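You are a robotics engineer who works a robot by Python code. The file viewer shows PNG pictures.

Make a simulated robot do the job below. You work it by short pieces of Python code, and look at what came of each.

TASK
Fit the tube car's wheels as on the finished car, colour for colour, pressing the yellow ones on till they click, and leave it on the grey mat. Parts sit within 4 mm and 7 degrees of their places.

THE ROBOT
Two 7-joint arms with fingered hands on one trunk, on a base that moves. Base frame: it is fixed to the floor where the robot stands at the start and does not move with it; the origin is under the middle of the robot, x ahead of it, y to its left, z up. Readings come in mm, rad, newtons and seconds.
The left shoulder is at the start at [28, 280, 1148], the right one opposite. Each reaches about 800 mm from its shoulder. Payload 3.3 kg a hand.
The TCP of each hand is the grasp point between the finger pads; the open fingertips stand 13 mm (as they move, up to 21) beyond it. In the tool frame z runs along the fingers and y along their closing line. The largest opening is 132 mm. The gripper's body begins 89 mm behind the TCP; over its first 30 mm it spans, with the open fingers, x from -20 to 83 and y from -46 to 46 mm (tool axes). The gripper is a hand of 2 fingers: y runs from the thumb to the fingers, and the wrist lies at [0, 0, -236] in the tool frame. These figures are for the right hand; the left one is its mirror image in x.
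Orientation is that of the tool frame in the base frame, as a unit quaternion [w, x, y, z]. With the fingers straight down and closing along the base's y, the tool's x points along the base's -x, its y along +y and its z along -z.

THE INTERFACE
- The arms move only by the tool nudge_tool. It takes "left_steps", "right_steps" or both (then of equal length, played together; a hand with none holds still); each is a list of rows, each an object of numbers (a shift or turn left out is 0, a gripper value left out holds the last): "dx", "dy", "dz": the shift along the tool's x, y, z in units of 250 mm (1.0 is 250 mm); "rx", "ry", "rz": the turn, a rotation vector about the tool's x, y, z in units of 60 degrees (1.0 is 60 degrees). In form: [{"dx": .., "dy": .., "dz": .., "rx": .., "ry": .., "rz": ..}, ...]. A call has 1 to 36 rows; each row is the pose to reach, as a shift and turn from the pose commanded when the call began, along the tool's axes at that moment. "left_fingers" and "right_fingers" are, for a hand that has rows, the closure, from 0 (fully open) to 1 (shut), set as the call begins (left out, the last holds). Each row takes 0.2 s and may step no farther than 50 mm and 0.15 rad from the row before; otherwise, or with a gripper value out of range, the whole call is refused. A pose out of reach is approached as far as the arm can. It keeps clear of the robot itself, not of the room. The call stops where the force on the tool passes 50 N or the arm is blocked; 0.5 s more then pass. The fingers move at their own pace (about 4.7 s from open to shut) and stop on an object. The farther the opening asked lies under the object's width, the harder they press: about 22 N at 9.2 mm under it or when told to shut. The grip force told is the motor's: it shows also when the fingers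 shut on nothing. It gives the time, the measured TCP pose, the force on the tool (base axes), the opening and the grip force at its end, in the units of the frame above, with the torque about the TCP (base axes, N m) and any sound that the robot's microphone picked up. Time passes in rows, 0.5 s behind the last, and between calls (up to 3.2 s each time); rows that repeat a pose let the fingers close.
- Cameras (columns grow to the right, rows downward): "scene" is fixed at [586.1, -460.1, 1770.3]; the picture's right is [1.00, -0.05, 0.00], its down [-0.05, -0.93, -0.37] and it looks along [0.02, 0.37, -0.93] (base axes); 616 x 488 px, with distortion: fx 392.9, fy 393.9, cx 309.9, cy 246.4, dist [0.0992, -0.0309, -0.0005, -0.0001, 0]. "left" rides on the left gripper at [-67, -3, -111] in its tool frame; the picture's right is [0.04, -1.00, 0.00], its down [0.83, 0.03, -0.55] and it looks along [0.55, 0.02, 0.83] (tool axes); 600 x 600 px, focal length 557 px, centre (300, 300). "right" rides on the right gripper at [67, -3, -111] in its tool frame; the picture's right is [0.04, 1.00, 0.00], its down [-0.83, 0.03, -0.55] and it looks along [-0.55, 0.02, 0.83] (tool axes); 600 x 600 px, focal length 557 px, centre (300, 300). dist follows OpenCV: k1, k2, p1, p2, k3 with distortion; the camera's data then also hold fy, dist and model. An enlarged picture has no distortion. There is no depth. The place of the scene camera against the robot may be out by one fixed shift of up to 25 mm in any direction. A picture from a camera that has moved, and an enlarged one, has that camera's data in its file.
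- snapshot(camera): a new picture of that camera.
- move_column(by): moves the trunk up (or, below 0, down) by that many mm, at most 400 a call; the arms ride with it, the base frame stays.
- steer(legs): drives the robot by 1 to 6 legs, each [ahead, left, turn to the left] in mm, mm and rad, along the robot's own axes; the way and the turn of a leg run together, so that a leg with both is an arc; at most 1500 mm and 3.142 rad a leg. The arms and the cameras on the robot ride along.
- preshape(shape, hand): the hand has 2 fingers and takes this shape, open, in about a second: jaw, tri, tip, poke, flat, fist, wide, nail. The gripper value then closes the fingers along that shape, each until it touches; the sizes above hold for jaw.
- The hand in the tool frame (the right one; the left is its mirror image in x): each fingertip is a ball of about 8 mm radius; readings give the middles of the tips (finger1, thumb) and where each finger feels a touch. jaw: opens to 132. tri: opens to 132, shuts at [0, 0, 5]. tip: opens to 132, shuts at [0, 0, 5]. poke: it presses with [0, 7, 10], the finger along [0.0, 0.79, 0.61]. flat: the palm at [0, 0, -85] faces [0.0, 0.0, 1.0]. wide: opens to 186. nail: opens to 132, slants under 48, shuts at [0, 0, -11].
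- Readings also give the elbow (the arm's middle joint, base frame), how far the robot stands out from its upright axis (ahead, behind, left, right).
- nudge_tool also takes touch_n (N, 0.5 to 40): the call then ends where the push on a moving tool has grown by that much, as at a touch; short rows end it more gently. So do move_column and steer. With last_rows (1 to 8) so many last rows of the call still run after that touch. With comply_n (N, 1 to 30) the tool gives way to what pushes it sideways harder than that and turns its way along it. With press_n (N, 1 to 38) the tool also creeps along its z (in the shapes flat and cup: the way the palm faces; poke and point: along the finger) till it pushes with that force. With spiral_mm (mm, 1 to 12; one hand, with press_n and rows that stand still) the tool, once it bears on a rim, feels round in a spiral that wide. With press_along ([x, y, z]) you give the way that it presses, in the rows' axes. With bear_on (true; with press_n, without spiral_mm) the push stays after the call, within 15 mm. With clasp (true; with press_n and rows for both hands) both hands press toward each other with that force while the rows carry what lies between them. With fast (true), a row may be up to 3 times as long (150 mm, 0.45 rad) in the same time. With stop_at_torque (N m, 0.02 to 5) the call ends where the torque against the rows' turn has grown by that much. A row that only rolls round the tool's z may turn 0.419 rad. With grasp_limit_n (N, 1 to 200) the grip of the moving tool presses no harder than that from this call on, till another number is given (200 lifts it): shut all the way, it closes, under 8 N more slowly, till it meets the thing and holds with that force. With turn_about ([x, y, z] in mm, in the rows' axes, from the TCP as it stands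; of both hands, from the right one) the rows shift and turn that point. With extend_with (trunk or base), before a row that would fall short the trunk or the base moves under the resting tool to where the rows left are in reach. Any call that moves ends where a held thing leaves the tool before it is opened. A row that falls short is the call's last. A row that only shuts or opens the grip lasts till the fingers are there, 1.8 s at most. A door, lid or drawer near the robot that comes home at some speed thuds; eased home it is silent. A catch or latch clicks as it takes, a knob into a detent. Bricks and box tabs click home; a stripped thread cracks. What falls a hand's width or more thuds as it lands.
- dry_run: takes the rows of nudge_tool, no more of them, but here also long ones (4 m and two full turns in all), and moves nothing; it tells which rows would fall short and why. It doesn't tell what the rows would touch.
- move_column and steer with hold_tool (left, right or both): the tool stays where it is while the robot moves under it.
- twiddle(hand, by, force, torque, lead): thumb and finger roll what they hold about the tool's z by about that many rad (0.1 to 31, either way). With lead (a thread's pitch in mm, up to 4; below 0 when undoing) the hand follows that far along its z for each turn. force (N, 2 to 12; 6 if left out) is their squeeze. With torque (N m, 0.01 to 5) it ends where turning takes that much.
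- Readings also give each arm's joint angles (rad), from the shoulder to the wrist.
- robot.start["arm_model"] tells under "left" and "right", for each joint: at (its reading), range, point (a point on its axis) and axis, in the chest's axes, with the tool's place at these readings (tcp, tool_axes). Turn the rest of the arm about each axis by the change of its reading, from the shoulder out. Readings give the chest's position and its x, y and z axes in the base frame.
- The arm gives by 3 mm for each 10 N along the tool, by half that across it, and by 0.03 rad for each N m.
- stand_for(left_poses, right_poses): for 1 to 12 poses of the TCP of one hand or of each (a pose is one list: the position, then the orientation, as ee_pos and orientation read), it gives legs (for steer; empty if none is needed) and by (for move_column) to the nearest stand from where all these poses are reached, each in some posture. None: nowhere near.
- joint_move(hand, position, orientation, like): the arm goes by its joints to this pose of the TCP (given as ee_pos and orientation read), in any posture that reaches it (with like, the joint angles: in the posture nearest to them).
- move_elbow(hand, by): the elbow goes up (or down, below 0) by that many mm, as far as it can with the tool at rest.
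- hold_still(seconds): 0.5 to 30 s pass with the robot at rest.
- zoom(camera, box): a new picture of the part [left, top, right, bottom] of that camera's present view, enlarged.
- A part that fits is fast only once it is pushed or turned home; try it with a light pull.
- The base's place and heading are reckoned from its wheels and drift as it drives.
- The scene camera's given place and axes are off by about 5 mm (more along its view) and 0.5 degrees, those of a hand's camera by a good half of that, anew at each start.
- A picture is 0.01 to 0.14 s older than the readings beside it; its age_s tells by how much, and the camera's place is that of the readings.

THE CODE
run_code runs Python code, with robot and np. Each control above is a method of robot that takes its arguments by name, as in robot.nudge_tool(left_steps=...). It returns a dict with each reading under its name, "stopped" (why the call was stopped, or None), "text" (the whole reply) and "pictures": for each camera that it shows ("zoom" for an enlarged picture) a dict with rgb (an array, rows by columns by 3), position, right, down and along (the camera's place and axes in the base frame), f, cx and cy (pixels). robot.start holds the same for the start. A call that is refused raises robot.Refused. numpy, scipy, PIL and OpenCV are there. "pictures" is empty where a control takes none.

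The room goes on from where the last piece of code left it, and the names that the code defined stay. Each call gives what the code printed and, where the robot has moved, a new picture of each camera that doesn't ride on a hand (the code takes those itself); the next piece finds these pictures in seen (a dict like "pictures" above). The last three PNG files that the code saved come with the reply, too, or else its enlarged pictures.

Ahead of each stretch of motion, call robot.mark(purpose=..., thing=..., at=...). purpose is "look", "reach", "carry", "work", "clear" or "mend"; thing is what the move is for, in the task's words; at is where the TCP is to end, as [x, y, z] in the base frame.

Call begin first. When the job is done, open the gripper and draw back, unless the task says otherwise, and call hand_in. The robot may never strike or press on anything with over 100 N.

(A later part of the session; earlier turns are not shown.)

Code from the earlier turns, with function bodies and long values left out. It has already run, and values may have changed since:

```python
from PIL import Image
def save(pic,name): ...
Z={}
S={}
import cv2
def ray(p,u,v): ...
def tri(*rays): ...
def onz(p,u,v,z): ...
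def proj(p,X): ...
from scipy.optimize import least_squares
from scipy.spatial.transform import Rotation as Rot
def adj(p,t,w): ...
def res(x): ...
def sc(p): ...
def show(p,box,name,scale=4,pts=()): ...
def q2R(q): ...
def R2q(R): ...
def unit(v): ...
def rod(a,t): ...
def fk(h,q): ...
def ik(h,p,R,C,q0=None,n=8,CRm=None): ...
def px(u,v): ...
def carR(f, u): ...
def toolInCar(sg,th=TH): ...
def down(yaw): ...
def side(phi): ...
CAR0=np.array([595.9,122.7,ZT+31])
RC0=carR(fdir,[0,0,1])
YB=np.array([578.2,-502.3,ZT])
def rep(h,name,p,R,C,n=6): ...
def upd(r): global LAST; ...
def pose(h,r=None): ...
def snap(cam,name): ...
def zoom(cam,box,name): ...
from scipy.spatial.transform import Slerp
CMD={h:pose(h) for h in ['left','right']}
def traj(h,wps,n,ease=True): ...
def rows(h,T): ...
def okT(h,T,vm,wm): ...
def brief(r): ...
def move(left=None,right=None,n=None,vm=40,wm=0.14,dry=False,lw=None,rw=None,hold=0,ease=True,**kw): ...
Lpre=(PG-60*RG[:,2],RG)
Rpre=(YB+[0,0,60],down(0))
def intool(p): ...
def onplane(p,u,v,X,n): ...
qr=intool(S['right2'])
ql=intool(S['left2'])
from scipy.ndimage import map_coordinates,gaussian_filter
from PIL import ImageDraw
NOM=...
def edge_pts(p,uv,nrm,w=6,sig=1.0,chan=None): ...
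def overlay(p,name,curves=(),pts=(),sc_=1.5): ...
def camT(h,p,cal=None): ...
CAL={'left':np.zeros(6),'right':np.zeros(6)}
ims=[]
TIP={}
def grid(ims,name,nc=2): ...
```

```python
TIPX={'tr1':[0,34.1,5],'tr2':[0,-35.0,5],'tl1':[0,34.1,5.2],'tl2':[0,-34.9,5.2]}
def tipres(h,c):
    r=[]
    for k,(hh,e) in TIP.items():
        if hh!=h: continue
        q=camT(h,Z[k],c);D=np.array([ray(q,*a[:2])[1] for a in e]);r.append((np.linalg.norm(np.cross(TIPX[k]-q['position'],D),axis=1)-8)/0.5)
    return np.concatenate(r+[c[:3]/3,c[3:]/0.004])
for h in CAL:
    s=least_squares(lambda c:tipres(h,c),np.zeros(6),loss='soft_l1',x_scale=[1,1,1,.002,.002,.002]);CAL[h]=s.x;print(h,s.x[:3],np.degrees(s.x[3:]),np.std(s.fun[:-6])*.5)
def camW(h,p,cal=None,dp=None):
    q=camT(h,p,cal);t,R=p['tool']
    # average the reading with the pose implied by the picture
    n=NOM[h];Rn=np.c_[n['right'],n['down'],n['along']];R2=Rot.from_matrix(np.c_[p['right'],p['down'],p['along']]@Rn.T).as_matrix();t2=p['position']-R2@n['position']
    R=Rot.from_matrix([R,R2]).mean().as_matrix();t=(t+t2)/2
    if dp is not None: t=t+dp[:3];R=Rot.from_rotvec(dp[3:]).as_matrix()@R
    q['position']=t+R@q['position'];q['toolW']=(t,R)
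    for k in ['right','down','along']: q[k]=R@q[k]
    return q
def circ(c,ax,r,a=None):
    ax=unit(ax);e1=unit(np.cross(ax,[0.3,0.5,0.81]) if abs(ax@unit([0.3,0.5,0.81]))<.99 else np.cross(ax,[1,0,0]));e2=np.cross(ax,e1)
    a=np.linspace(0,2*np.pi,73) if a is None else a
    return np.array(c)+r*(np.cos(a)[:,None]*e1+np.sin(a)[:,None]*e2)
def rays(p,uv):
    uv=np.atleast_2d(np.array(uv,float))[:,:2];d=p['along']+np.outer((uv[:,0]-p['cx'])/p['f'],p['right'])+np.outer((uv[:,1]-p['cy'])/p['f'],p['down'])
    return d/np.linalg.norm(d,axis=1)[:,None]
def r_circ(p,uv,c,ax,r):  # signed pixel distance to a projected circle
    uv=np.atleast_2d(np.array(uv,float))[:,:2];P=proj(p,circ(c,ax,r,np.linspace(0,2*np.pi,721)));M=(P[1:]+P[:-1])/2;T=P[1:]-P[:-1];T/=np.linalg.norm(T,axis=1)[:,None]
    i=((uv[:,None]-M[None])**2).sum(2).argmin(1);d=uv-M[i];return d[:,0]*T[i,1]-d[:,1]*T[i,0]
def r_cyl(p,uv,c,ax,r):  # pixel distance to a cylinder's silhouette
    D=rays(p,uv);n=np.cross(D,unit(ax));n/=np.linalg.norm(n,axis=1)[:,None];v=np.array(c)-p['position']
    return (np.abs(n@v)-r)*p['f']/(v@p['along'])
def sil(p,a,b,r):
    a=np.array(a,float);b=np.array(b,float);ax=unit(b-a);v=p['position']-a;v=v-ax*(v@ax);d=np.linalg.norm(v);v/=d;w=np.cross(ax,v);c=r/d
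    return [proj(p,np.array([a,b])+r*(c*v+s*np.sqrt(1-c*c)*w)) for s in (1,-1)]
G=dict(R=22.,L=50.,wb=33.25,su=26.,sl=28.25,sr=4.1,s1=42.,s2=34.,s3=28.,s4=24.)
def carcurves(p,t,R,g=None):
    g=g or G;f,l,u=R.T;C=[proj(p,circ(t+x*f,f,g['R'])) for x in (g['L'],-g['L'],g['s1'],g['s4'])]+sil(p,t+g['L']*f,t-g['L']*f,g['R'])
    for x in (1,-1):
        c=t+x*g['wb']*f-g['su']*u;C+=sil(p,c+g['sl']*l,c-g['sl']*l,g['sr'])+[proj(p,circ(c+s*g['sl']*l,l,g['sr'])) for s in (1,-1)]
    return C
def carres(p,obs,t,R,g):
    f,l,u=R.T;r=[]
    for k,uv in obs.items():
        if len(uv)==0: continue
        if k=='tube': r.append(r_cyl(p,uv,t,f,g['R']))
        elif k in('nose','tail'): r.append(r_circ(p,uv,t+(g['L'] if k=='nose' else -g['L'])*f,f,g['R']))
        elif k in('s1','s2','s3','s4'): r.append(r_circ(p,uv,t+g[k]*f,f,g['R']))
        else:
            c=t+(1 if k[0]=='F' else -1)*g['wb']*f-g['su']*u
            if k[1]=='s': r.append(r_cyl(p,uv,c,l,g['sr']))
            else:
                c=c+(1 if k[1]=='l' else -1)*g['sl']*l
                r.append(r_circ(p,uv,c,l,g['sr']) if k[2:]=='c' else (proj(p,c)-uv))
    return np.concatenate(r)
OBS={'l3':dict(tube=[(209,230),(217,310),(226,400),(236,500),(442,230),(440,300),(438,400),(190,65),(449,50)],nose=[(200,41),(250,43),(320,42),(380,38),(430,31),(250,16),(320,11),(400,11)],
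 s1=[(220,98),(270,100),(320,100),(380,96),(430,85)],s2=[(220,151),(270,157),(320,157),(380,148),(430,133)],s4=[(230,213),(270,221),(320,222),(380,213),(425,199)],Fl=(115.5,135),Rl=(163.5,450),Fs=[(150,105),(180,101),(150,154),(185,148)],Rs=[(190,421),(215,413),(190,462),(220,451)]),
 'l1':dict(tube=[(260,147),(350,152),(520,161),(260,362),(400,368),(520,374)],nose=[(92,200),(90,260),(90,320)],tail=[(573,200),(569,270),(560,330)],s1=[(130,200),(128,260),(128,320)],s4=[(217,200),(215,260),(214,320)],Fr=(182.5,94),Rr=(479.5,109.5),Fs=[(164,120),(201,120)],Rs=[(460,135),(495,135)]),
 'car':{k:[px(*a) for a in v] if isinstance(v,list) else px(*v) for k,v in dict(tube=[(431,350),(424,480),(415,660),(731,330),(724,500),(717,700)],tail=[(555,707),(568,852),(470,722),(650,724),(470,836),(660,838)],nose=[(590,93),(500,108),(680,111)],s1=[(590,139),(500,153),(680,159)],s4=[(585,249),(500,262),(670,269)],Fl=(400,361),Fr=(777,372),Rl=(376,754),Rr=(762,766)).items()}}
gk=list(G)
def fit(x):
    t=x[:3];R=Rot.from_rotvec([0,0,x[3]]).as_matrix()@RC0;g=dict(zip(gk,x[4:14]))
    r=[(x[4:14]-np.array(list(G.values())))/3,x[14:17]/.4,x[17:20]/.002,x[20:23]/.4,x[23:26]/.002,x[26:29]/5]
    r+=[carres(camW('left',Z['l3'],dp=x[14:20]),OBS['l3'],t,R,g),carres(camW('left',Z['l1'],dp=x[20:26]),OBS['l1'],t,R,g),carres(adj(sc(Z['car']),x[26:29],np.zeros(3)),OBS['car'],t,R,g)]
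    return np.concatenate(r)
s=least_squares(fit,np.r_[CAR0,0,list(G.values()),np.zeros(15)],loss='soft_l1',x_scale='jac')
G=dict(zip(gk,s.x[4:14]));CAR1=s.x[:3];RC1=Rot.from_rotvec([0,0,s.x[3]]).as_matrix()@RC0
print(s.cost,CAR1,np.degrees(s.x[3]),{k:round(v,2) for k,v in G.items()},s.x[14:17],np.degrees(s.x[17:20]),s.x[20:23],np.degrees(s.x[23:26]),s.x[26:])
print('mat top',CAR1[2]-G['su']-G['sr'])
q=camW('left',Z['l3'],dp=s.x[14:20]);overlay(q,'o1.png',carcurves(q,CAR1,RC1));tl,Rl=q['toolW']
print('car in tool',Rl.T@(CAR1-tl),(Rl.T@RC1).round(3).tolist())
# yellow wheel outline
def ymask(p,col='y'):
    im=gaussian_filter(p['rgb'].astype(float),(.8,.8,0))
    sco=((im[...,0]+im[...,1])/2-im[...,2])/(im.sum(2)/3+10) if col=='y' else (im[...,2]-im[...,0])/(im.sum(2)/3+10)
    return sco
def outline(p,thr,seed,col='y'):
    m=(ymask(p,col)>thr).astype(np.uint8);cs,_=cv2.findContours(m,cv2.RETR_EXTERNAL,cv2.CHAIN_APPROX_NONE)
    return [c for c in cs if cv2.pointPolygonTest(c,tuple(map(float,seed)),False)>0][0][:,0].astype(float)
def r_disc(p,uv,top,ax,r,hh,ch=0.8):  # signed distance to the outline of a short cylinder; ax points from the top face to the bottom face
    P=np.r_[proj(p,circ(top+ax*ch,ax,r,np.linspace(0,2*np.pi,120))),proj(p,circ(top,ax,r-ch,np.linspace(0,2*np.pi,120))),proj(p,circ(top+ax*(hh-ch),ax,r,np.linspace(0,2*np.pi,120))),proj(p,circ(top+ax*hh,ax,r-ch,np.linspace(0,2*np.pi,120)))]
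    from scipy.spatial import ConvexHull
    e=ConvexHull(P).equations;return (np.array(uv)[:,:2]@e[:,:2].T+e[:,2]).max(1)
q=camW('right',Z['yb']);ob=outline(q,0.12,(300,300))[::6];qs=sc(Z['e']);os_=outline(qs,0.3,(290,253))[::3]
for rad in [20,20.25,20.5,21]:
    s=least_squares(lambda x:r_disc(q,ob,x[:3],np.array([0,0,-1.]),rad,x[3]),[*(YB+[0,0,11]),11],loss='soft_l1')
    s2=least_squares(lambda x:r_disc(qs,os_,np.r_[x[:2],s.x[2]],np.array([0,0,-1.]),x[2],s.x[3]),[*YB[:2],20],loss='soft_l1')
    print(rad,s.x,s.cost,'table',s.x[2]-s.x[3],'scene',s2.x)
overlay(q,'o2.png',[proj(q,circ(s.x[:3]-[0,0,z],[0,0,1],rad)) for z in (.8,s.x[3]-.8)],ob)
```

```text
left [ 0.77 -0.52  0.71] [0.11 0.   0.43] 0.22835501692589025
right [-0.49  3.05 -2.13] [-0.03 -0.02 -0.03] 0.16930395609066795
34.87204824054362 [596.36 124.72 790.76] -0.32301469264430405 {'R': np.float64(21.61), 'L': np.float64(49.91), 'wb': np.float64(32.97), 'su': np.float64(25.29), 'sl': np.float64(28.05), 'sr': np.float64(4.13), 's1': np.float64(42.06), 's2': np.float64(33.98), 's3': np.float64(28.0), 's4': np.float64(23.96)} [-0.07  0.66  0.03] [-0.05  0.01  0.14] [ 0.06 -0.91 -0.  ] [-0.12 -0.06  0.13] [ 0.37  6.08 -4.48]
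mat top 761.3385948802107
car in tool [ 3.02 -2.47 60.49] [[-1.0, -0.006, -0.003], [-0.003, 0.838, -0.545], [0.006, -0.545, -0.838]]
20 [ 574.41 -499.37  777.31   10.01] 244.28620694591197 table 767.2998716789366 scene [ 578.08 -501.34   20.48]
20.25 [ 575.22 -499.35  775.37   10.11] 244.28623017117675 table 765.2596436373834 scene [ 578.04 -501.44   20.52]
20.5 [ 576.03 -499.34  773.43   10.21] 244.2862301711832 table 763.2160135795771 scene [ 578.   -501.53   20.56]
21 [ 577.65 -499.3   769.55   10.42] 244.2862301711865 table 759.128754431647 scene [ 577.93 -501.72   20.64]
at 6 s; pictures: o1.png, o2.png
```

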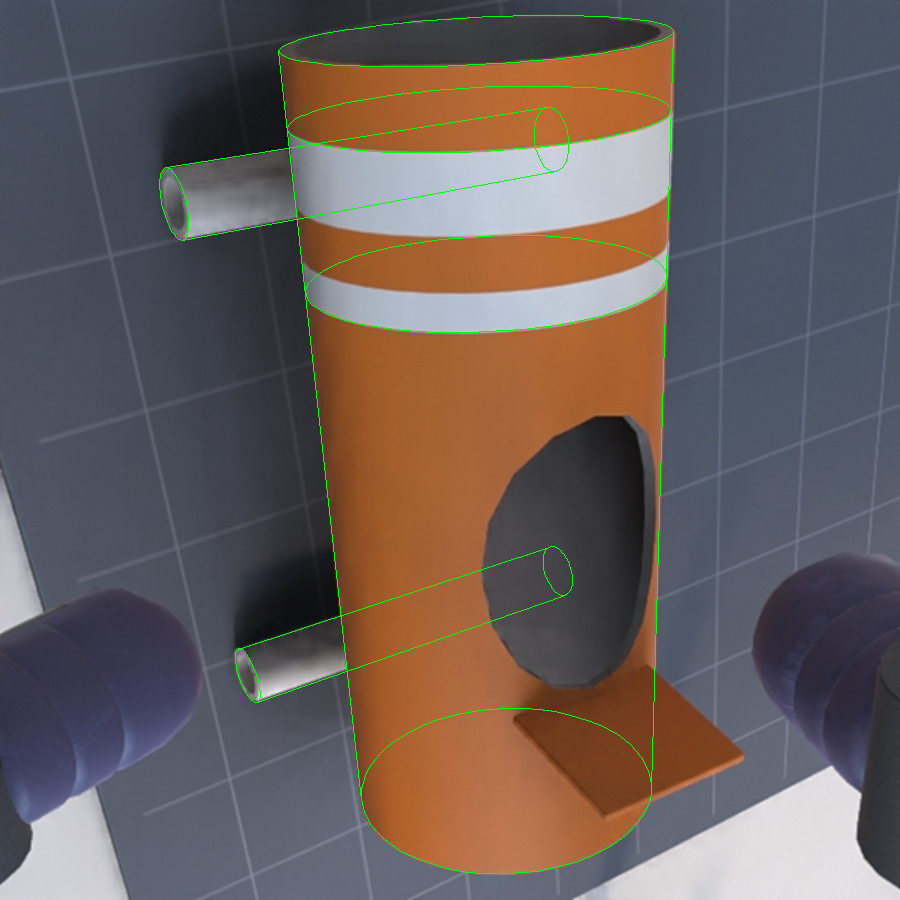

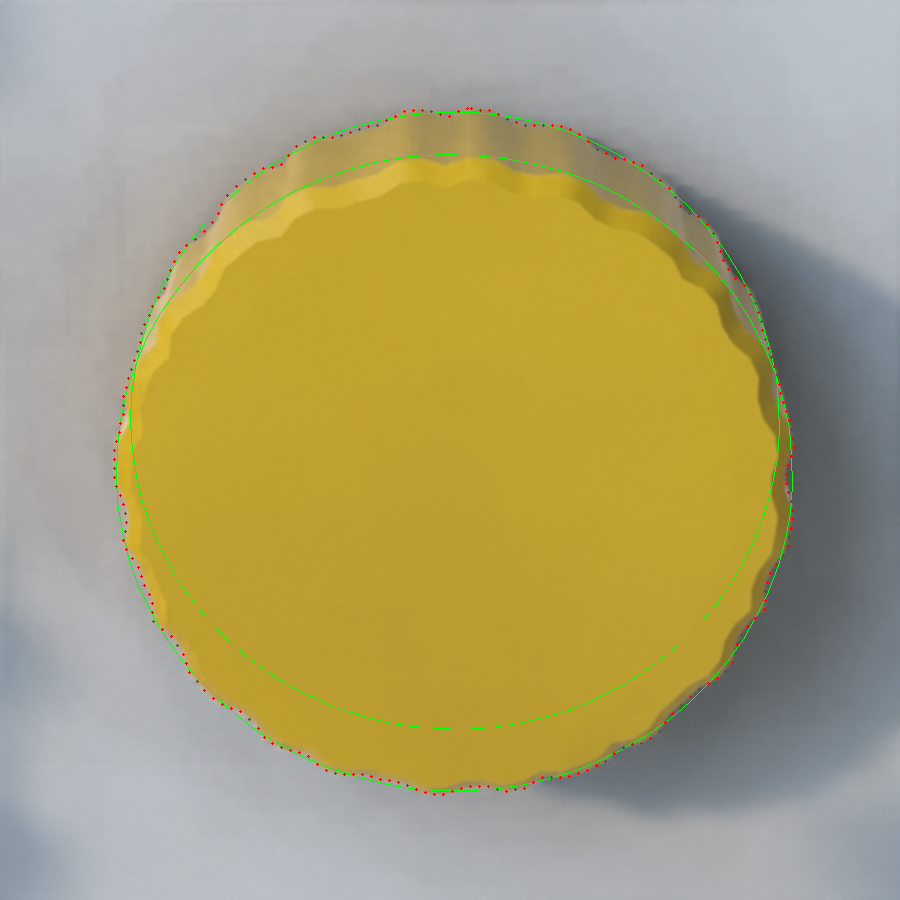

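```python
ZT=759.3
def meas(h,p): return camW(h,p)['toolW']
def goal(h,p,target_p,target_R=None):
    """command that brings the measured tool pose (at picture p, taken at the present pose) to the target"""
    t,R=meas(h,p);cp,cR=CMD[h]
    return (cp+(np.array(target_p)-t), cR if target_R is None else target_R@R.T@cR)
RG=RC1@toolInCar(-1)
gl=goal('left',Z['l3'],CAR1-RG@[2.8,0,14],RG)
gr=goal('right',Z['yb'],[577.4,-499.0,781])
r=move(left=[gl],right=[gr],lw=50,rw=50,vm=14)
zoom('right',[170,160,420,410],'yb2');snap('left','left3')
q=camW('left',S['left3']);overlay(q,'o1.png',carcurves(q,CAR1,RC1))
```

```text
t 7.9 stopped: None
left [588.8, 130.0, 803.9] [0.19, -0.648, 0.707, -0.21] F [-0.2, -0.5, 0.3] T [-0.01, 0.0, 0.01] w 50.4 g 0.1 [[-0.3, 33.2, 5.0], [-0.2, -33.1, 3.1]] q [1.77, 0.155, -2.129, 2.061, -1.141, -0.667, 0.22] | cmd [590.86 128.81 801.29]
right [579.2, -498.5, 781.9] [0.003, -0.001, 1.0, 0.0] F [-0.3, -0.5, 0.0] T [-0.03, 0.02, 0.04] w 50.6 g 0.1 [[0.0, 32.9, 5.4], [-0.6, -34.2, 4.2]] q [1.775, 0.969, -2.15, 1.314, -1.154, 0.197, 0.36] | cmd [ 579.76 -500.32  780.74]
left joints allow a turn about the tool's z of: [3.316, -2.793]
right joints allow a turn about the tool's z of: [2.793, -3.491]
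robot x, y, heading: [169.2, 6.6, 0.003]
chest position: [183.6, -2.1, 1147.5]
at 8 s; pictures: scene, zyb2.png, left3.png, o1.png
```

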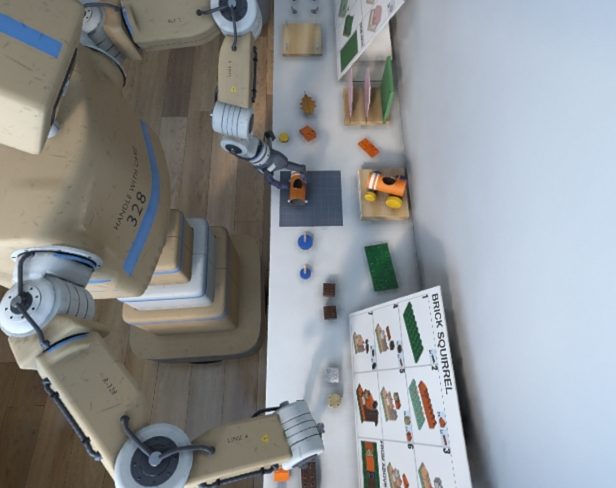

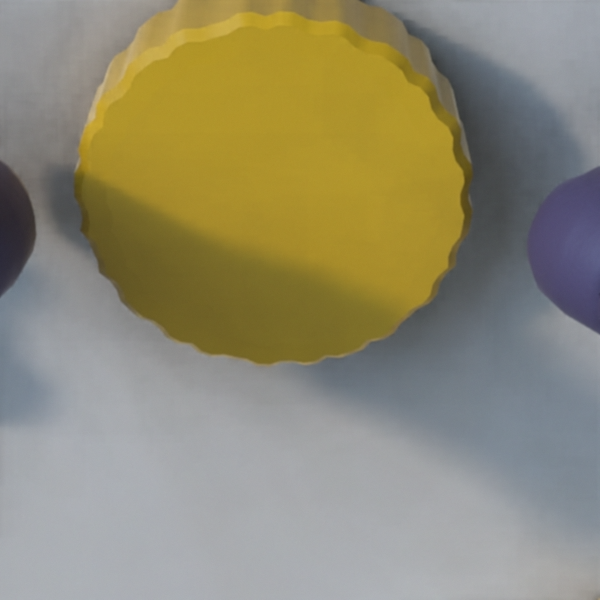

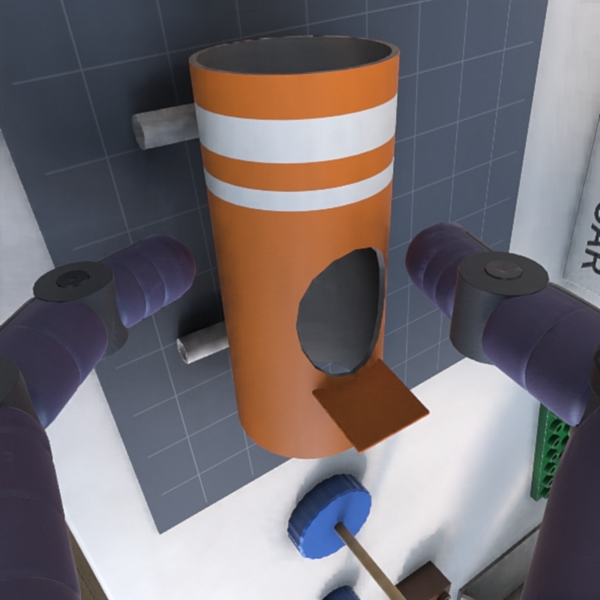

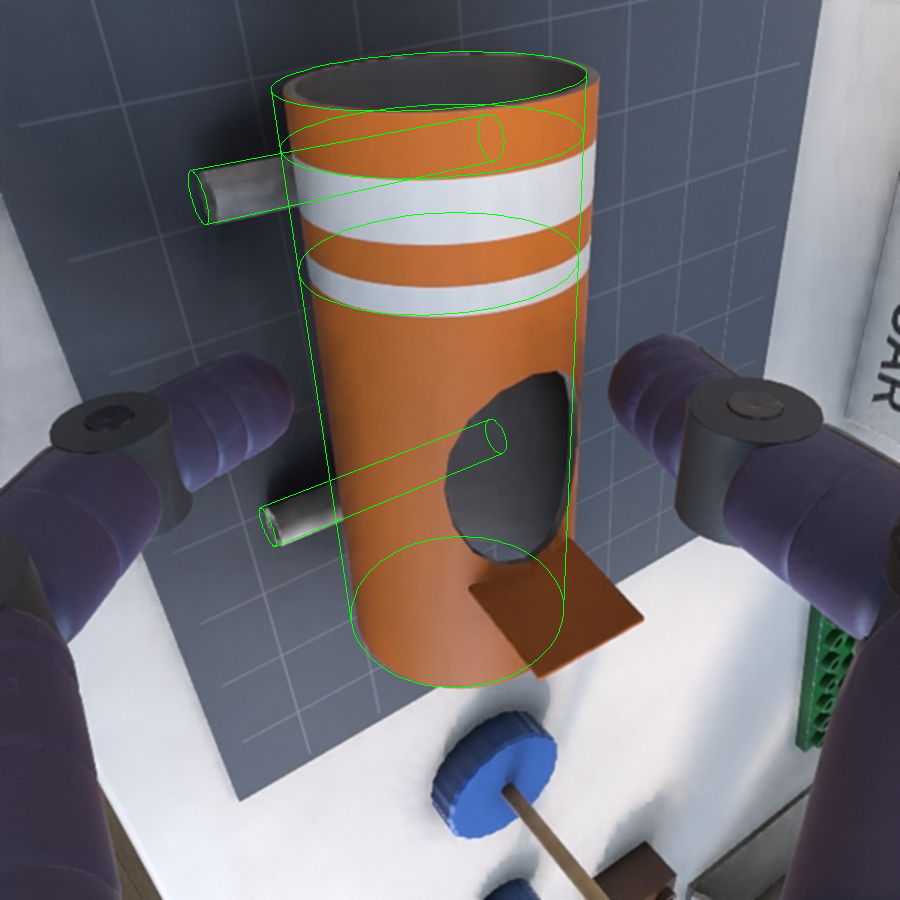

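```python
def hidden(p,X,t,R,g,m=0.3):
    o=R.T@(p['position']-t);Xc=(np.atleast_2d(X)-t)@R;out=[]
    for x in Xc:
        d=o-x;L=np.linalg.norm(d);Q=x+np.arange(1.5,min(L,130),1.)[:,None]*d/L
        out.append(((np.abs(Q[:,0])<g['L']-.3)&(np.hypot(Q[:,1],Q[:,2])<g['R']+m)).any())
    return np.array(out)
def carsamples(p,t,R,g):
    f,l,u=R.T;out={}
    def add(k,X,T,ok):
        a=proj(p,X);b=proj(p,X+.1*T);d=b-a;d/=np.linalg.norm(d,axis=1)[:,None]+1e-9;n=np.c_[-d[:,1],d[:,0]]
        A,N=out.get(k,(np.zeros((0,2)),np.zeros((0,2))));out[k]=(np.r_[A,a[ok]],np.r_[N,n[ok]])
    def silX(c,ax,r,ss):
        v=p['position']-c;v=v-ax*(v@ax);d=np.linalg.norm(v);v/=d;w=np.cross(ax,v);cc=r/d
        return np.concatenate([c+ss[:,None]*ax+r*(cc*v+s*np.sqrt(1-cc*cc)*w) for s in (1,-1)])
    X=silX(t,f,g['R'],np.linspace(-48,48,33));add('tube',X,np.tile(f,(len(X),1)),np.ones(len(X),bool))
    a=np.linspace(0,2*np.pi,60,endpoint=False)
    for k,x in [('nose',g['L']),('tail',-g['L'])]+[(k,g[k]) for k in('s1','s2','s3','s4')]:
        c=t+x*f;X=circ(c,f,g['R'],a);N=(X-c)/g['R'];V=p['position']-X;V/=np.linalg.norm(V,axis=1)[:,None];fa=(N*V).sum(1)
        ok=fa>0.25
        if k in('nose','tail') and (p['position']-c)@f*x>0: ok=fa<-0.1
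        add(k,X,np.cross(f,N),ok)
    for K,x in (('F',1),('R',-1)):
        c=t+x*g['wb']*f-g['su']*u;X=silX(c,l,g['sr'],np.linspace(-26.5,26.5,36));add(K+'s',X,np.tile(l,(len(X),1)),~hidden(p,X,t,R,g,1.5))
        for E_,s in (('l',1),('r',-1)):
            ce=c+s*g['sl']*l;X=circ(ce,l,g['sr'],a[::3]);N=(X-ce)/g['sr'];V=p['position']-X;V/=np.linalg.norm(V,axis=1)[:,None];fa=(N*V).sum(1)
            ok=(fa<-0.1) if (p['position']-ce)@l*s>0 else (fa>0.1)
            add(K+E_+'c',X,np.cross(l,N),ok&~hidden(p,X,t,R,g,1.5))
    return out
def carobs(p,t,R,w,g=None,mask=None,thr=2.0):
    g=g or G;obs={}
    for k,(a,n) in carsamples(p,t,R,g).items():
        if mask is not None and len(a): ok=~mask(a,k);a,n=a[ok],n[ok]
        if len(a)==0: continue
        e=edge_pts(p,a,n,w,0.8);e=e[np.isfinite(e[:,0])];e=e[e[:,2]>thr]
        if len(e): obs[k]=e[:,:2]
    return obs
def fitcar(p,t,R,ws=(14,6,3),mask=None,name=None,extra=None):
    for w in ws:
        obs=carobs(p,t,R,w,mask=mask)
        if extra: obs.update(extra)
        s=least_squares(lambda x:carres(p,obs,t+x[:3],Rot.from_rotvec(x[3:]/50).as_matrix()@R,G),np.zeros(6),loss='cauchy',f_scale=max(w/5,.6),diff_step=None)
        t,R=t+s.x[:3],Rot.from_rotvec(s.x[3:]/50).as_matrix()@R
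    print('fit: n',len(s.fun),'median res',np.median(np.abs(s.fun)).round(2))
    if name: overlay(p,name,carcurves(p,t,R),np.concatenate([np.atleast_2d(v) for v in obs.values()]))
    return t,R
def fingermask(p):
    im=gaussian_filter(p['rgb'].astype(float),(1.5,1.5,0));m=((im[...,2]>im[...,1]+8)&(im[...,0]>im[...,1]-3)&(im.sum(2)<420)).astype(np.uint8)
    m=cv2.dilate(cv2.morphologyEx(m,cv2.MORPH_OPEN,np.ones((9,9))),np.ones((15,15)))
    return lambda a,k=None:m[np.clip(a[:,1].astype(int),0,m.shape[0]-1),np.clip(a[:,0].astype(int),0,m.shape[1]-1)]>0
tl,Rl=meas('left',S['left3']);q=camT('left',S['left3'])
ct,cR=fitcar(q,Rl.T@(CAR1-tl),Rl.T@RC1,mask=fingermask(q),name='o1.png')
def ang(cR): return np.degrees(Rot.from_matrix(toolInCar(-1)@cR).as_rotvec())
print('car in tool',ct,ang(cR))
zoom('right',[165,130,405,370],'yb2');q=camT('right',Z['yb2']);ob=outline(q,0.15,(300,300))[::6]
tr,Rr=meas('right',Z['yb2'])
for rad in [20.5,20.75,21]:
    s=least_squares(lambda x:r_disc(q,ob,x[:3],np.array([0,0,1.]),rad,x[3]),[0,0,10,11],loss='soft_l1');print(rad,s.x,s.cost,tr+Rr@s.x[:3])
overlay(q,'o2.png',[proj(q,circ(s.x[:3]+[0,0,z],[0,0,1],rad)) for z in (.8,s.x[3]-.8)],ob)
```

```text
fit: n 239 median res 0.3
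car in tool [ 4.52 -0.7  14.41] [-0.2  -0.37 -0.44]
20.5 [ 1.41 -1.14  8.5  10.55] 211.4110808848738 [ 577.79 -499.34  772.92]
20.75 [ 0.62 -1.16 10.   10.66] 211.41108090512867 [ 578.59 -499.35  771.43]
21 [-0.17 -1.17 11.5  10.77] 211.41108086007375 [ 579.39 -499.37  769.93]
at 8 s; pictures: o1.png, zyb2.png, o2.png
```

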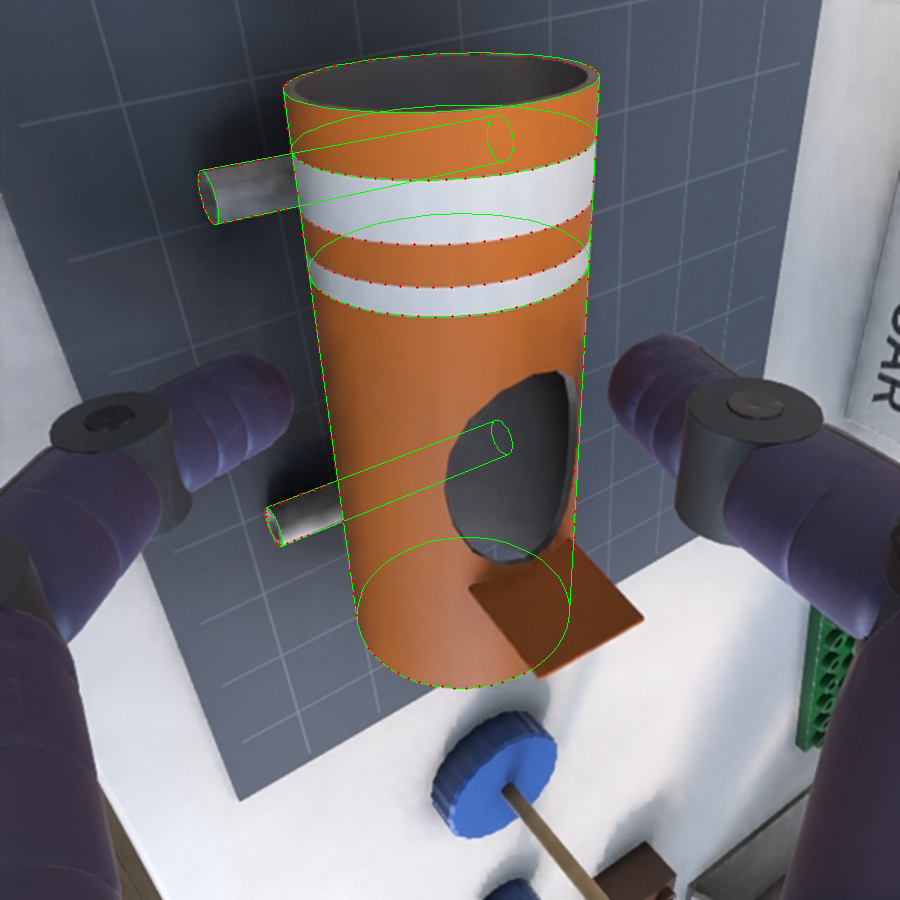

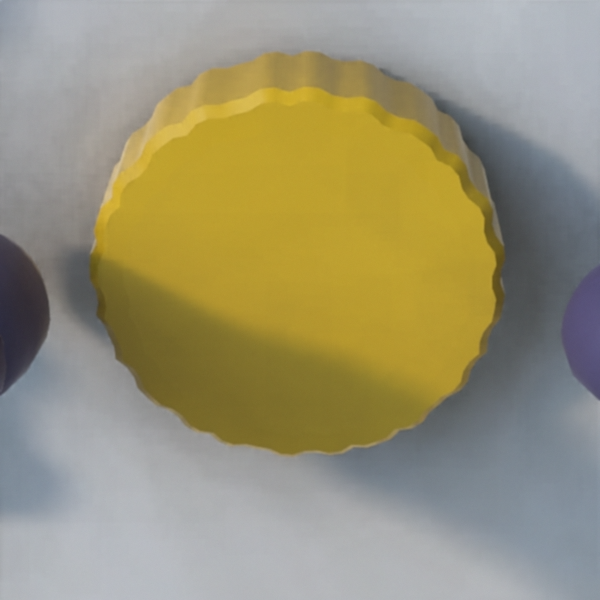

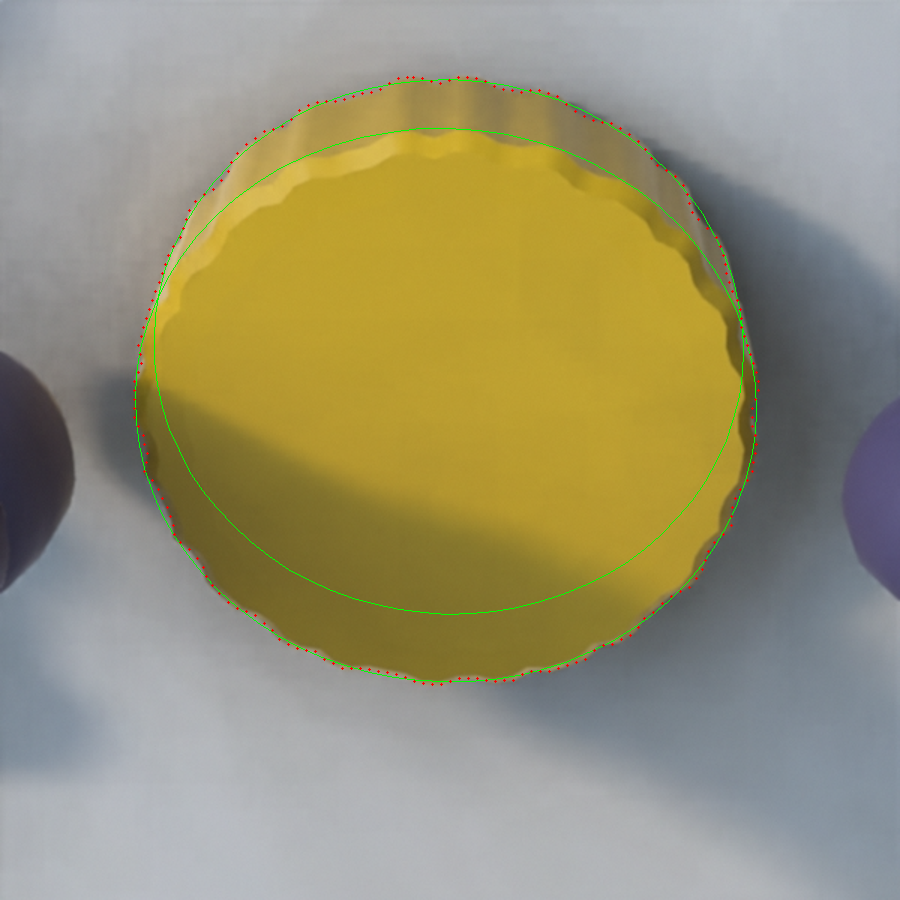

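```python
def rel(h,d,w=(0,0,0)):
    p,R=CMD[h];return (p+R@np.array(d,float),R@Rot.from_rotvec(np.radians(w)).as_matrix())
def wrel(h,d,w=(0,0,0),about=None):
    p,R=CMD[h];Q=Rot.from_rotvec(np.radians(w)).as_matrix();a=p if about is None else np.array(about)
    return (a+Q@(p-a)+np.array(d,float),Q@R)
TL=[rel('left',np.array([1.5,-0.3,10.2])*k) for k in (.4,.8,1,1,1,1,1,1)]
TR=[rel('right',[0.3,-0.7,z]) for z in (3,6,7,8,9,10,11,12)]
r=upd(robot.nudge_tool(left_steps=rows('left',TL),right_steps=rows('right',TR),touch_n=2.0))
CMD['left']=TL[-1];CMD['right']=(pose('right')[0],CMD['right'][1]);brief(r)
snap('left','left4');q=camT('left',S['left4'])
ct,cR=fitcar(q,ct-[1.5,-0.3,10.2],cR,mask=fingermask(q),name='o1.png');print('car in tool',ct,ang(cR))
def capfit(name,rad,x0=(0,0,2),box=(160,150,420,410),free=False,thr=0.15,hh=10.7):
    zoom('right',box,name);q=camT('right',Z[name]);ob=outline(q,thr,proj(q,x0))[::5];ob=ob[~fingermask(q)(ob)]
    ax=lambda x:unit([x[3]/57.3,x[4]/57.3,1]) if free else np.array([0,0,1.])
    s=least_squares(lambda x:np.r_[r_disc(q,ob,x[:3],ax(x),rad,hh),x[3:]*.01],[*x0,0,0],loss='soft_l1');print('cap in tool',s.x,np.std(s.fun).round(2))
    overlay(q,'o2.png',[proj(q,circ(s.x[:3]+ax(s.x)*z,ax(s.x),rad)) for z in (.8,hh-.8)],ob);return s.x[:3],ax(s.x)
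capfit('yb3',20.75);capfit('yb3',20.75,free=True)
```

```text
t 9.5 stopped: stopped in row 6 (right hand): the force on the tool changed by as much as was asked; the commanded pose now lies on the row's line, as far along as the tool got
left [595.1, 126.9, 794.0] [0.19, -0.648, 0.707, -0.21] F [0.3, -0.1, 0.1] T [0.0, 0.03, -0.03] w 50.4 g 0.0 [[-0.3, 33.2, 5.0], [-0.2, -33.1, 3.1]] q [1.744, 0.154, -2.136, 2.014, -1.11, -0.675, 0.169] | cmd [596.5  126.76 792.9 ]
right [578.5, -499.7, 774.1] [0.003, -0.001, 1.0, 0.0] F [0.1, 0.3, 0.2] T [0.03, 0.0, -0.02] w 51.0 g 0.0 [[0.0, 32.9, 5.4], [-0.4, -33.5, 3.6]] q [1.752, 0.963, -2.15, 1.297, -1.136, 0.197, 0.354] | cmd [ 578.5 -499.7  774.1]
right_touch: [[2.5, 33.6, 14.3], -]
left joints allow a turn about the tool's z of: [3.316, -2.967]
right joints allow a turn about the tool's z of: [2.793, -3.491]
robot x, y, heading: [169.2, 6.6, 0.003]
chest position: [183.5, -2.1, 1147.5]
stopped in row 6 (right hand): the force on the tool changed by as much as was asked; the commanded pose now lies on the row's line, as far along as the tool got
fit: n 241 median res 0.31
car in tool [ 2.28 -0.81  3.58] [-0.27 -0.38 -0.43]
cap in tool [1.04 0.02 2.78 0.   0.  ] 1.88
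cap in tool [ 1.04 -0.09  2.96 -0.64  1.08] 1.85
at 9 s; pictures: scene, o1.png, zyb3.png, o2.png
```

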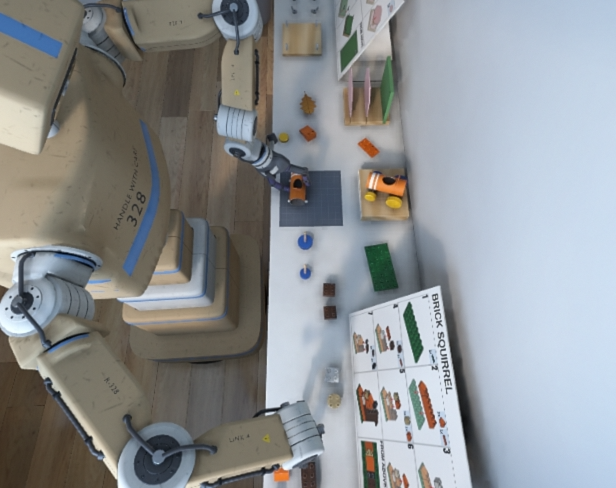

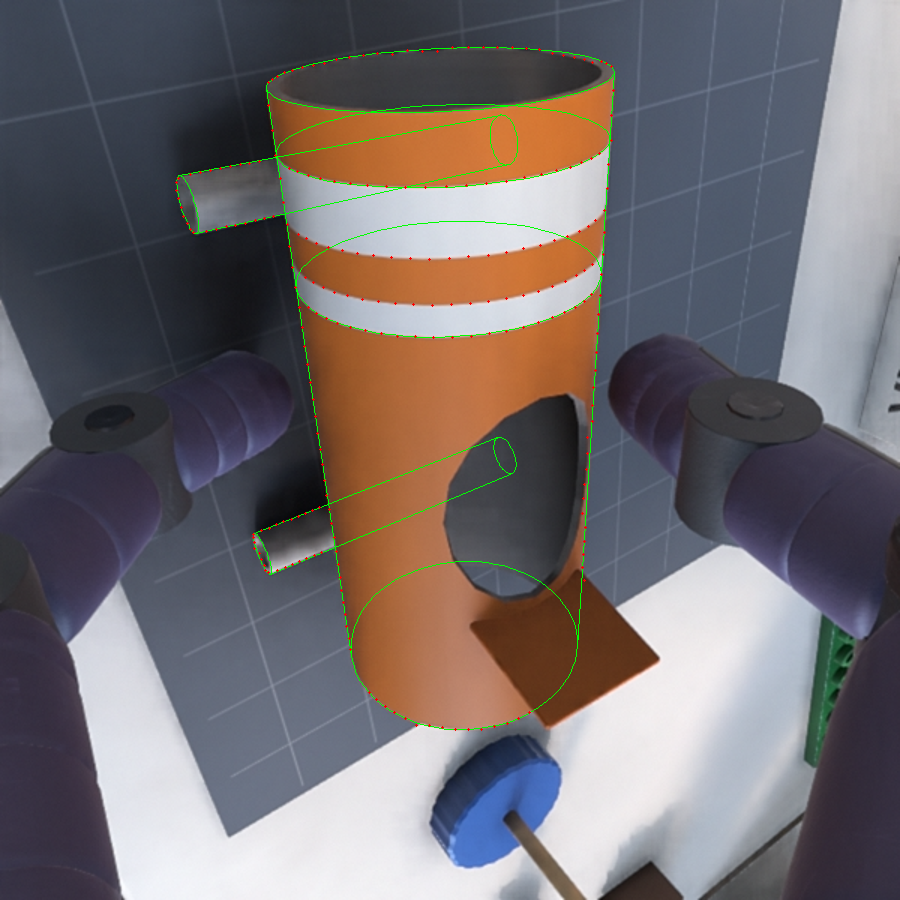

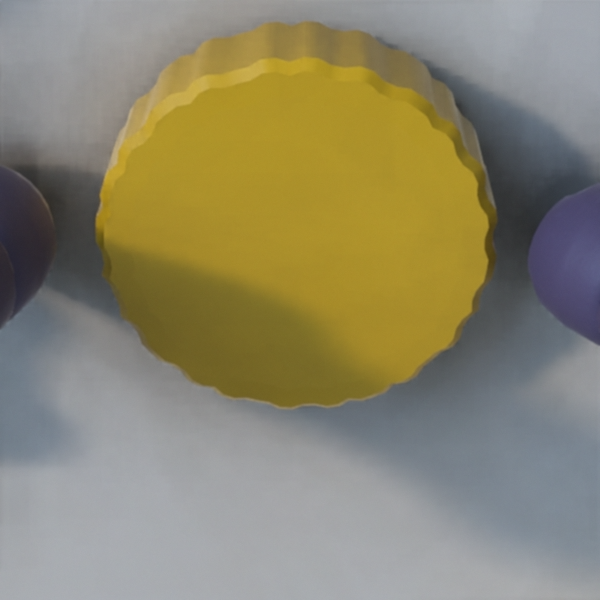

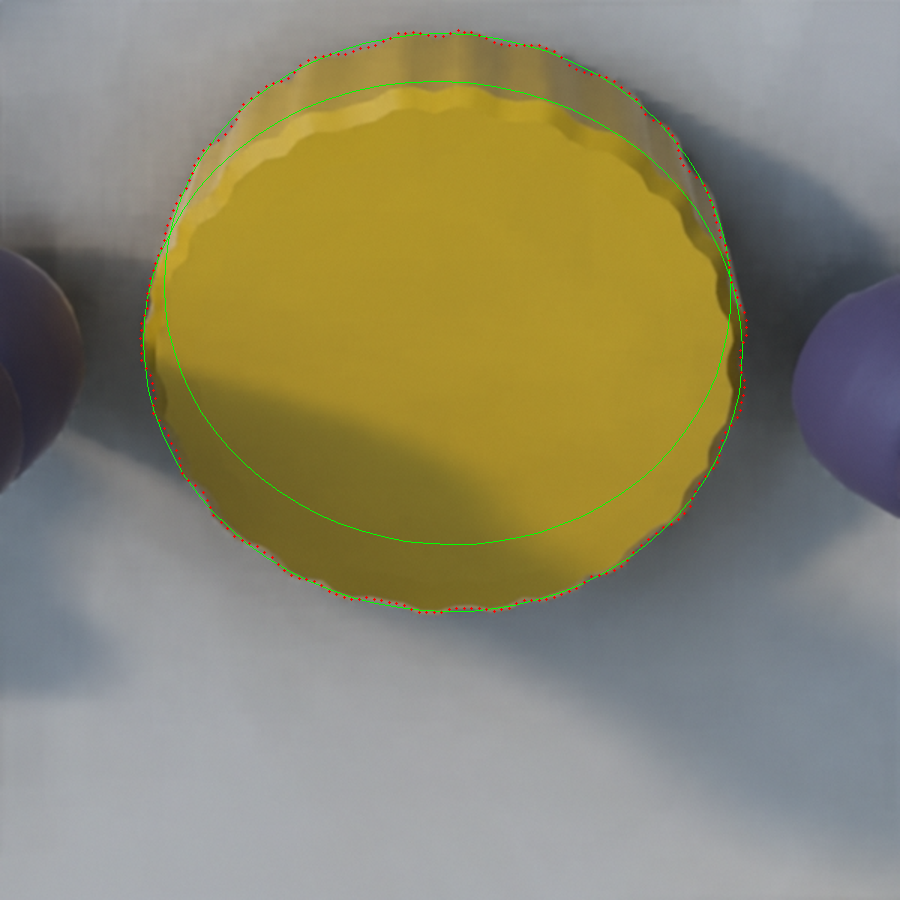

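```python
CMD['right']=(np.array([579.46,-501.0,772.8]),CMD['right'][1]);ZT=760.0
r=move(left=[rel('left',[0,0,0])],right=[rel('right',[0.6,0,0])],n=1,hold=5,lw=0,rw=0,grasp_limit_n=15)
snap('left','left5');q=camT('left',S['left5'])
ct,cR=fitcar(q,ct,cR,mask=fingermask(q),name='o1.png');print('car in tool',ct,ang(cR))
capfit('yb3',20.75);capfit('yb3',20.75,free=True)
```

```text
t 11.4 stopped: None
left [595.1, 127.0, 794.0] [0.19, -0.648, 0.707, -0.21] F [-0.3, 0.3, -0.9] T [0.0, -0.02, 0.0] w 37.3 g 15.3 [[0.0, 26.5, 4.2], [-0.2, -26.6, 3.9]] q [1.744, 0.154, -2.136, 2.014, -1.11, -0.675, 0.169] | cmd [596.5  126.76 792.9 ]
right [578.6, -500.0, 774.1] [0.003, -0.001, 1.0, 0.0] F [-0.5, -0.3, -0.3] T [0.01, -0.02, 0.02] w 39.2 g 7.2 [[-0.3, 26.6, 3.7], [0.6, -27.0, 4.0]] q [1.754, 0.967, -2.15, 1.302, -1.136, 0.194, 0.356] | cmd [ 578.86 -501.    772.8 ]
left_mean force: [0.01, 0.05, 0.06]
left_touch: [[0.0, 20.9, 4.1], [-0.2, -21.6, 4.1]]
right_mean force: [-0.07, -0.05, -0.17]
right_touch: [[1.0, 21.0, 5.0], [1.6, -20.4, 3.8]]
left joints allow a turn about the tool's z of: [3.316, -2.967]
right joints allow a turn about the tool's z of: [2.793, -3.491]
robot x, y, heading: [169.2, 6.6, 0.003]
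chest position: [183.6, -2.1, 1147.5]
fit: n 227 median res 0.28
car in tool [ 2.47 -0.3   2.58] [ 1.1  -0.39 -0.25]
cap in tool [1.94 0.23 2.56 0.   0.  ] 4.19
cap in tool [ 1.92 -0.07  3.27 -2.26  2.55] 3.91
at 11 s; pictures: scene, o1.png, zyb3.png, o2.png
```

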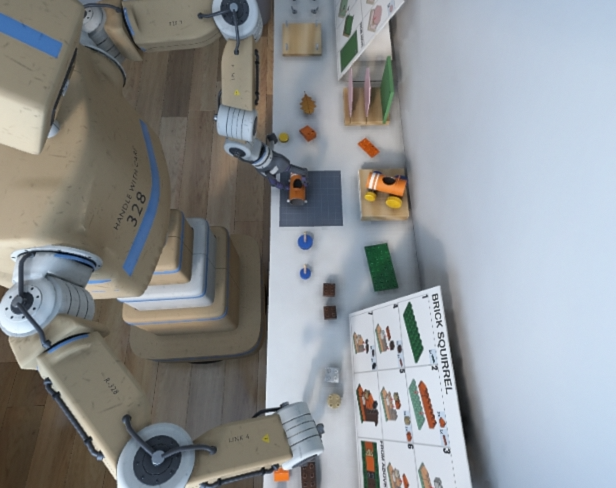

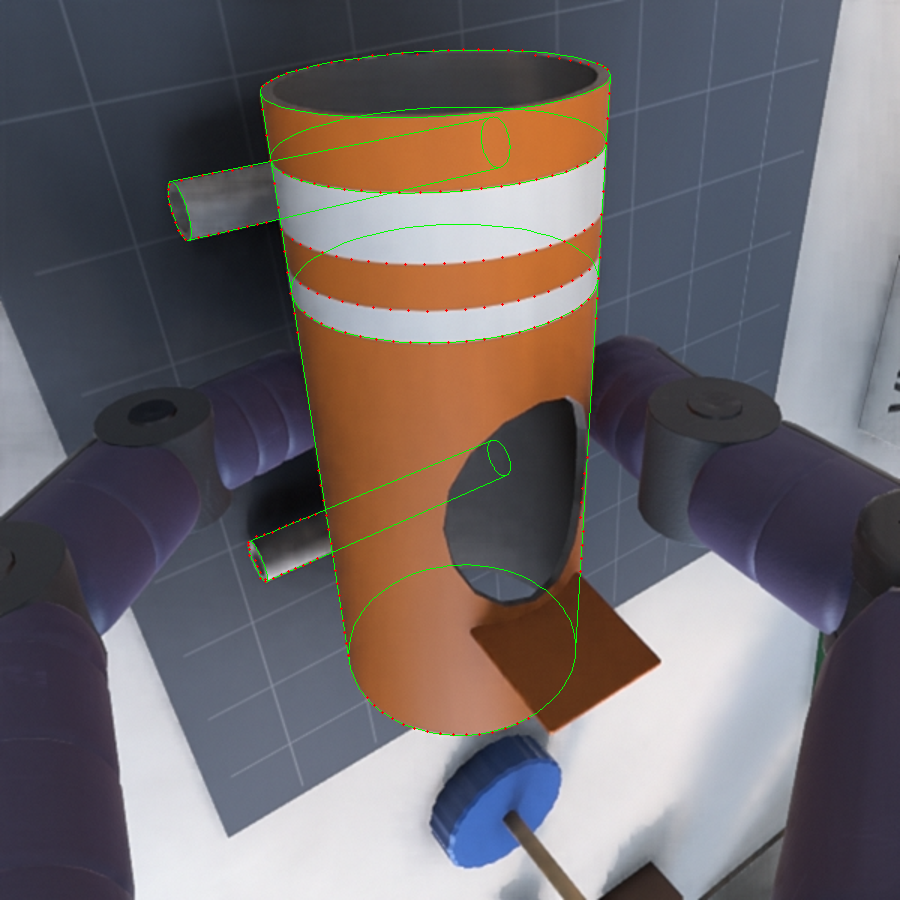

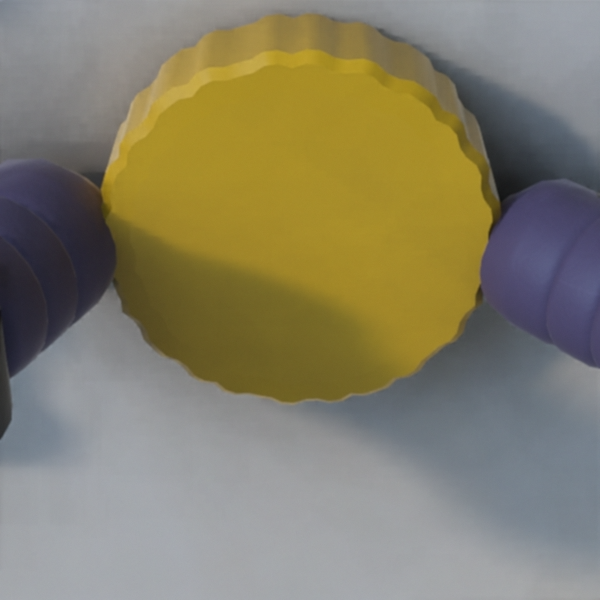

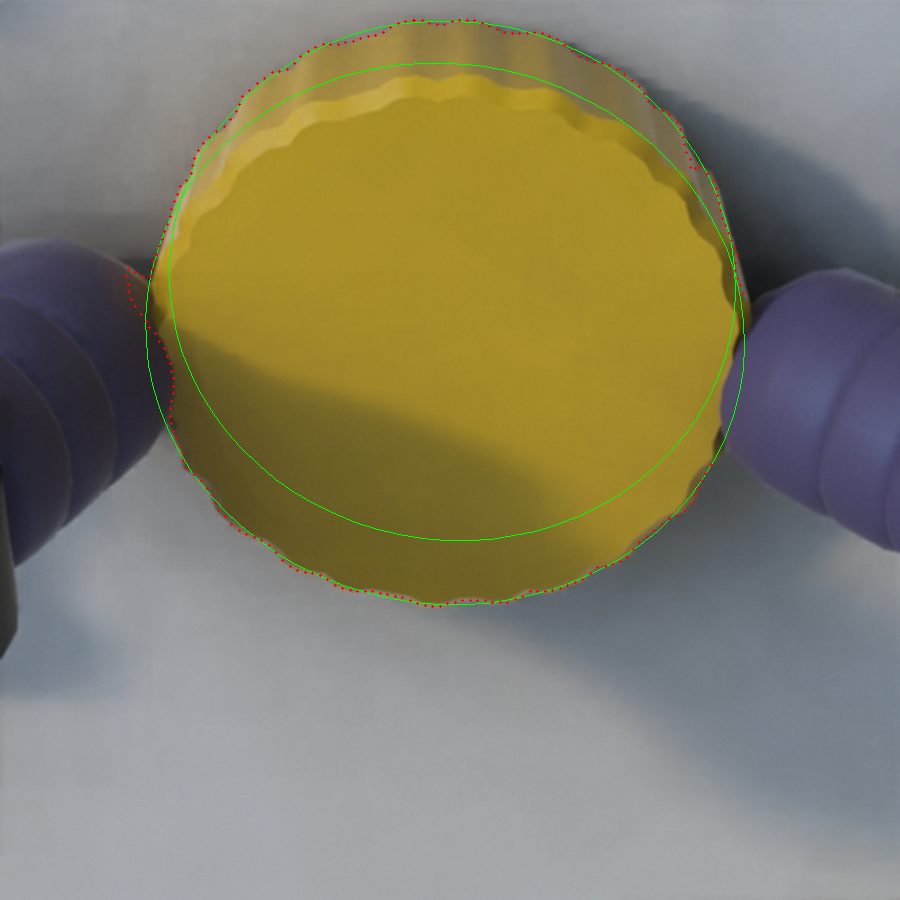

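```python
print('left axle tip',tri(ray(camW('left',Z['l2']),484,237),ray(camW('left',S['left2']),425,540)),'base',tri(ray(camW('left',Z['l2']),348,168),ray(camW('left',S['left2']),338,448),ray(camW('left',S['left3']),340,527)))
print('right axle tip',tri(ray(camW('right',Z['r5']),574,214),ray(camW('left',S['left2']),425,540)))
AXB=np.array([608.5,-37.5,ZT]);AXS=np.array([604,-128,ZT]);HT=76.5
def toolForCar(Rc,pt_car,pt_world):
    R=Rc@cR.T;c=np.array(pt_world)-Rc@np.array(pt_car);return (c-R@ct,R)
MR=np.array([-G['wb'],-G['sl'],-G['su']]);MF=np.array([G['wb'],-G['sl'],-G['su']])
RS=side(120)
Lab=toolForCar(RS,MR,AXB+[0,0,HT+12])
sl=Slerp([0,1],Rot.from_matrix([CMD['left'][1],Lab[1]]))
Lw=[(CMD['left'][0]+[-2,0,45],sl(.04).as_matrix()),(np.array([578,70,895.]),sl(.5).as_matrix()),Lab]
Rw=[(CMD['right'][0]+[0,3,45],down(3)),(np.array([572,-380,885.]),down(30)),(np.array([580,-147,885.]),down(75))]
print(Lab[0])
carP=np.concatenate([circ([x,0,0],[1,0,0],21.6,np.linspace(0,6.28,16)) for x in np.linspace(-50,50,9)]+[np.array([[s*33,y,-29] for y in np.linspace(-28,28,7)]) for s in(1,-1)]+[np.array([[-28,13,36],[-28,-13,36]])])
for p,R in traj('left',Lw,26):
    W=(carP@cR.T+ct)@R.T+p;d=np.hypot(np.linalg.norm(W[:,:2]-AXB[:2],axis=1),np.maximum(W[:,2]-ZT-HT,0)).min()
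    print(p.round(),round(W[:,2].min()-ZT,1),round(d,1),end=' | ')
move(left=Lw,right=Rw,dry=True)
```

```text
left axle tip (array([606.77, -34.55, 835.54]), [0.07817640697772037, 0.07817640697772205]) base (array([607.26, -33.27, 772.28]), [0.3903619435837342, 1.1440651702340878, 0.949716829882101])
right axle tip (array([608.44, -35.67, 835.38]), [1.2697194942991037, 1.2697194942990502])
[564.18 -31.63 878.25]
[596. 127. 809.] 16.7 110.3 | [595. 127. 829.] 35.8 110.3 | [594. 127. 841.] 45.6 110.2 | [593. 126. 849.] 51.3 109.1 | [592. 124. 857.] 57.0 106.8 | [590. 121. 864.] 62.5 104.5 | [589. 117. 872.] 67.5 102.5 | [587. 111. 878.] 72.0 100.7 | [585. 104. 884.] 75.8 99.2 | [583.  96. 889.] 78.7 97.9 | [582.  88. 892.] 80.9 95.4 | [580.  79. 894.] 82.2 91.2 | [578.  71. 895.] 82.8 86.8 | [577.  63. 895.] 83.1 82.3 | [575.  54. 895.] 83.8 77.1 | [574.  45. 895.] 84.8 70.8 | [572.  36. 894.] 85.9 64.0 | [571.  27. 893.] 87.0 57.0 | [570.  17. 892.] 88.0 49.8 | [568.   8. 890.] 88.8 42.5 | [567.  -1. 888.] 89.3 35.4 | [567.  -9. 886.] 89.5 28.7 | [566. -16. 884.] 89.5 22.7 | [565. -22. 882.] 89.3 17.8 | [565. -28. 880.] 88.9 14.4 | [564. -32. 878.] 88.5 12.6 | 24 every row is in reach
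left fingertips at the last pose, as now bent (base frame): [[573.0, -48.0, 898.0], [557.0, -21.0, 855.0]]
right fingertips at the last pose, as now bent (base frame): [[552.0, -139.0, 882.0], [604.0, -153.0, 883.0]]
at 11 s; pictures: scene
```

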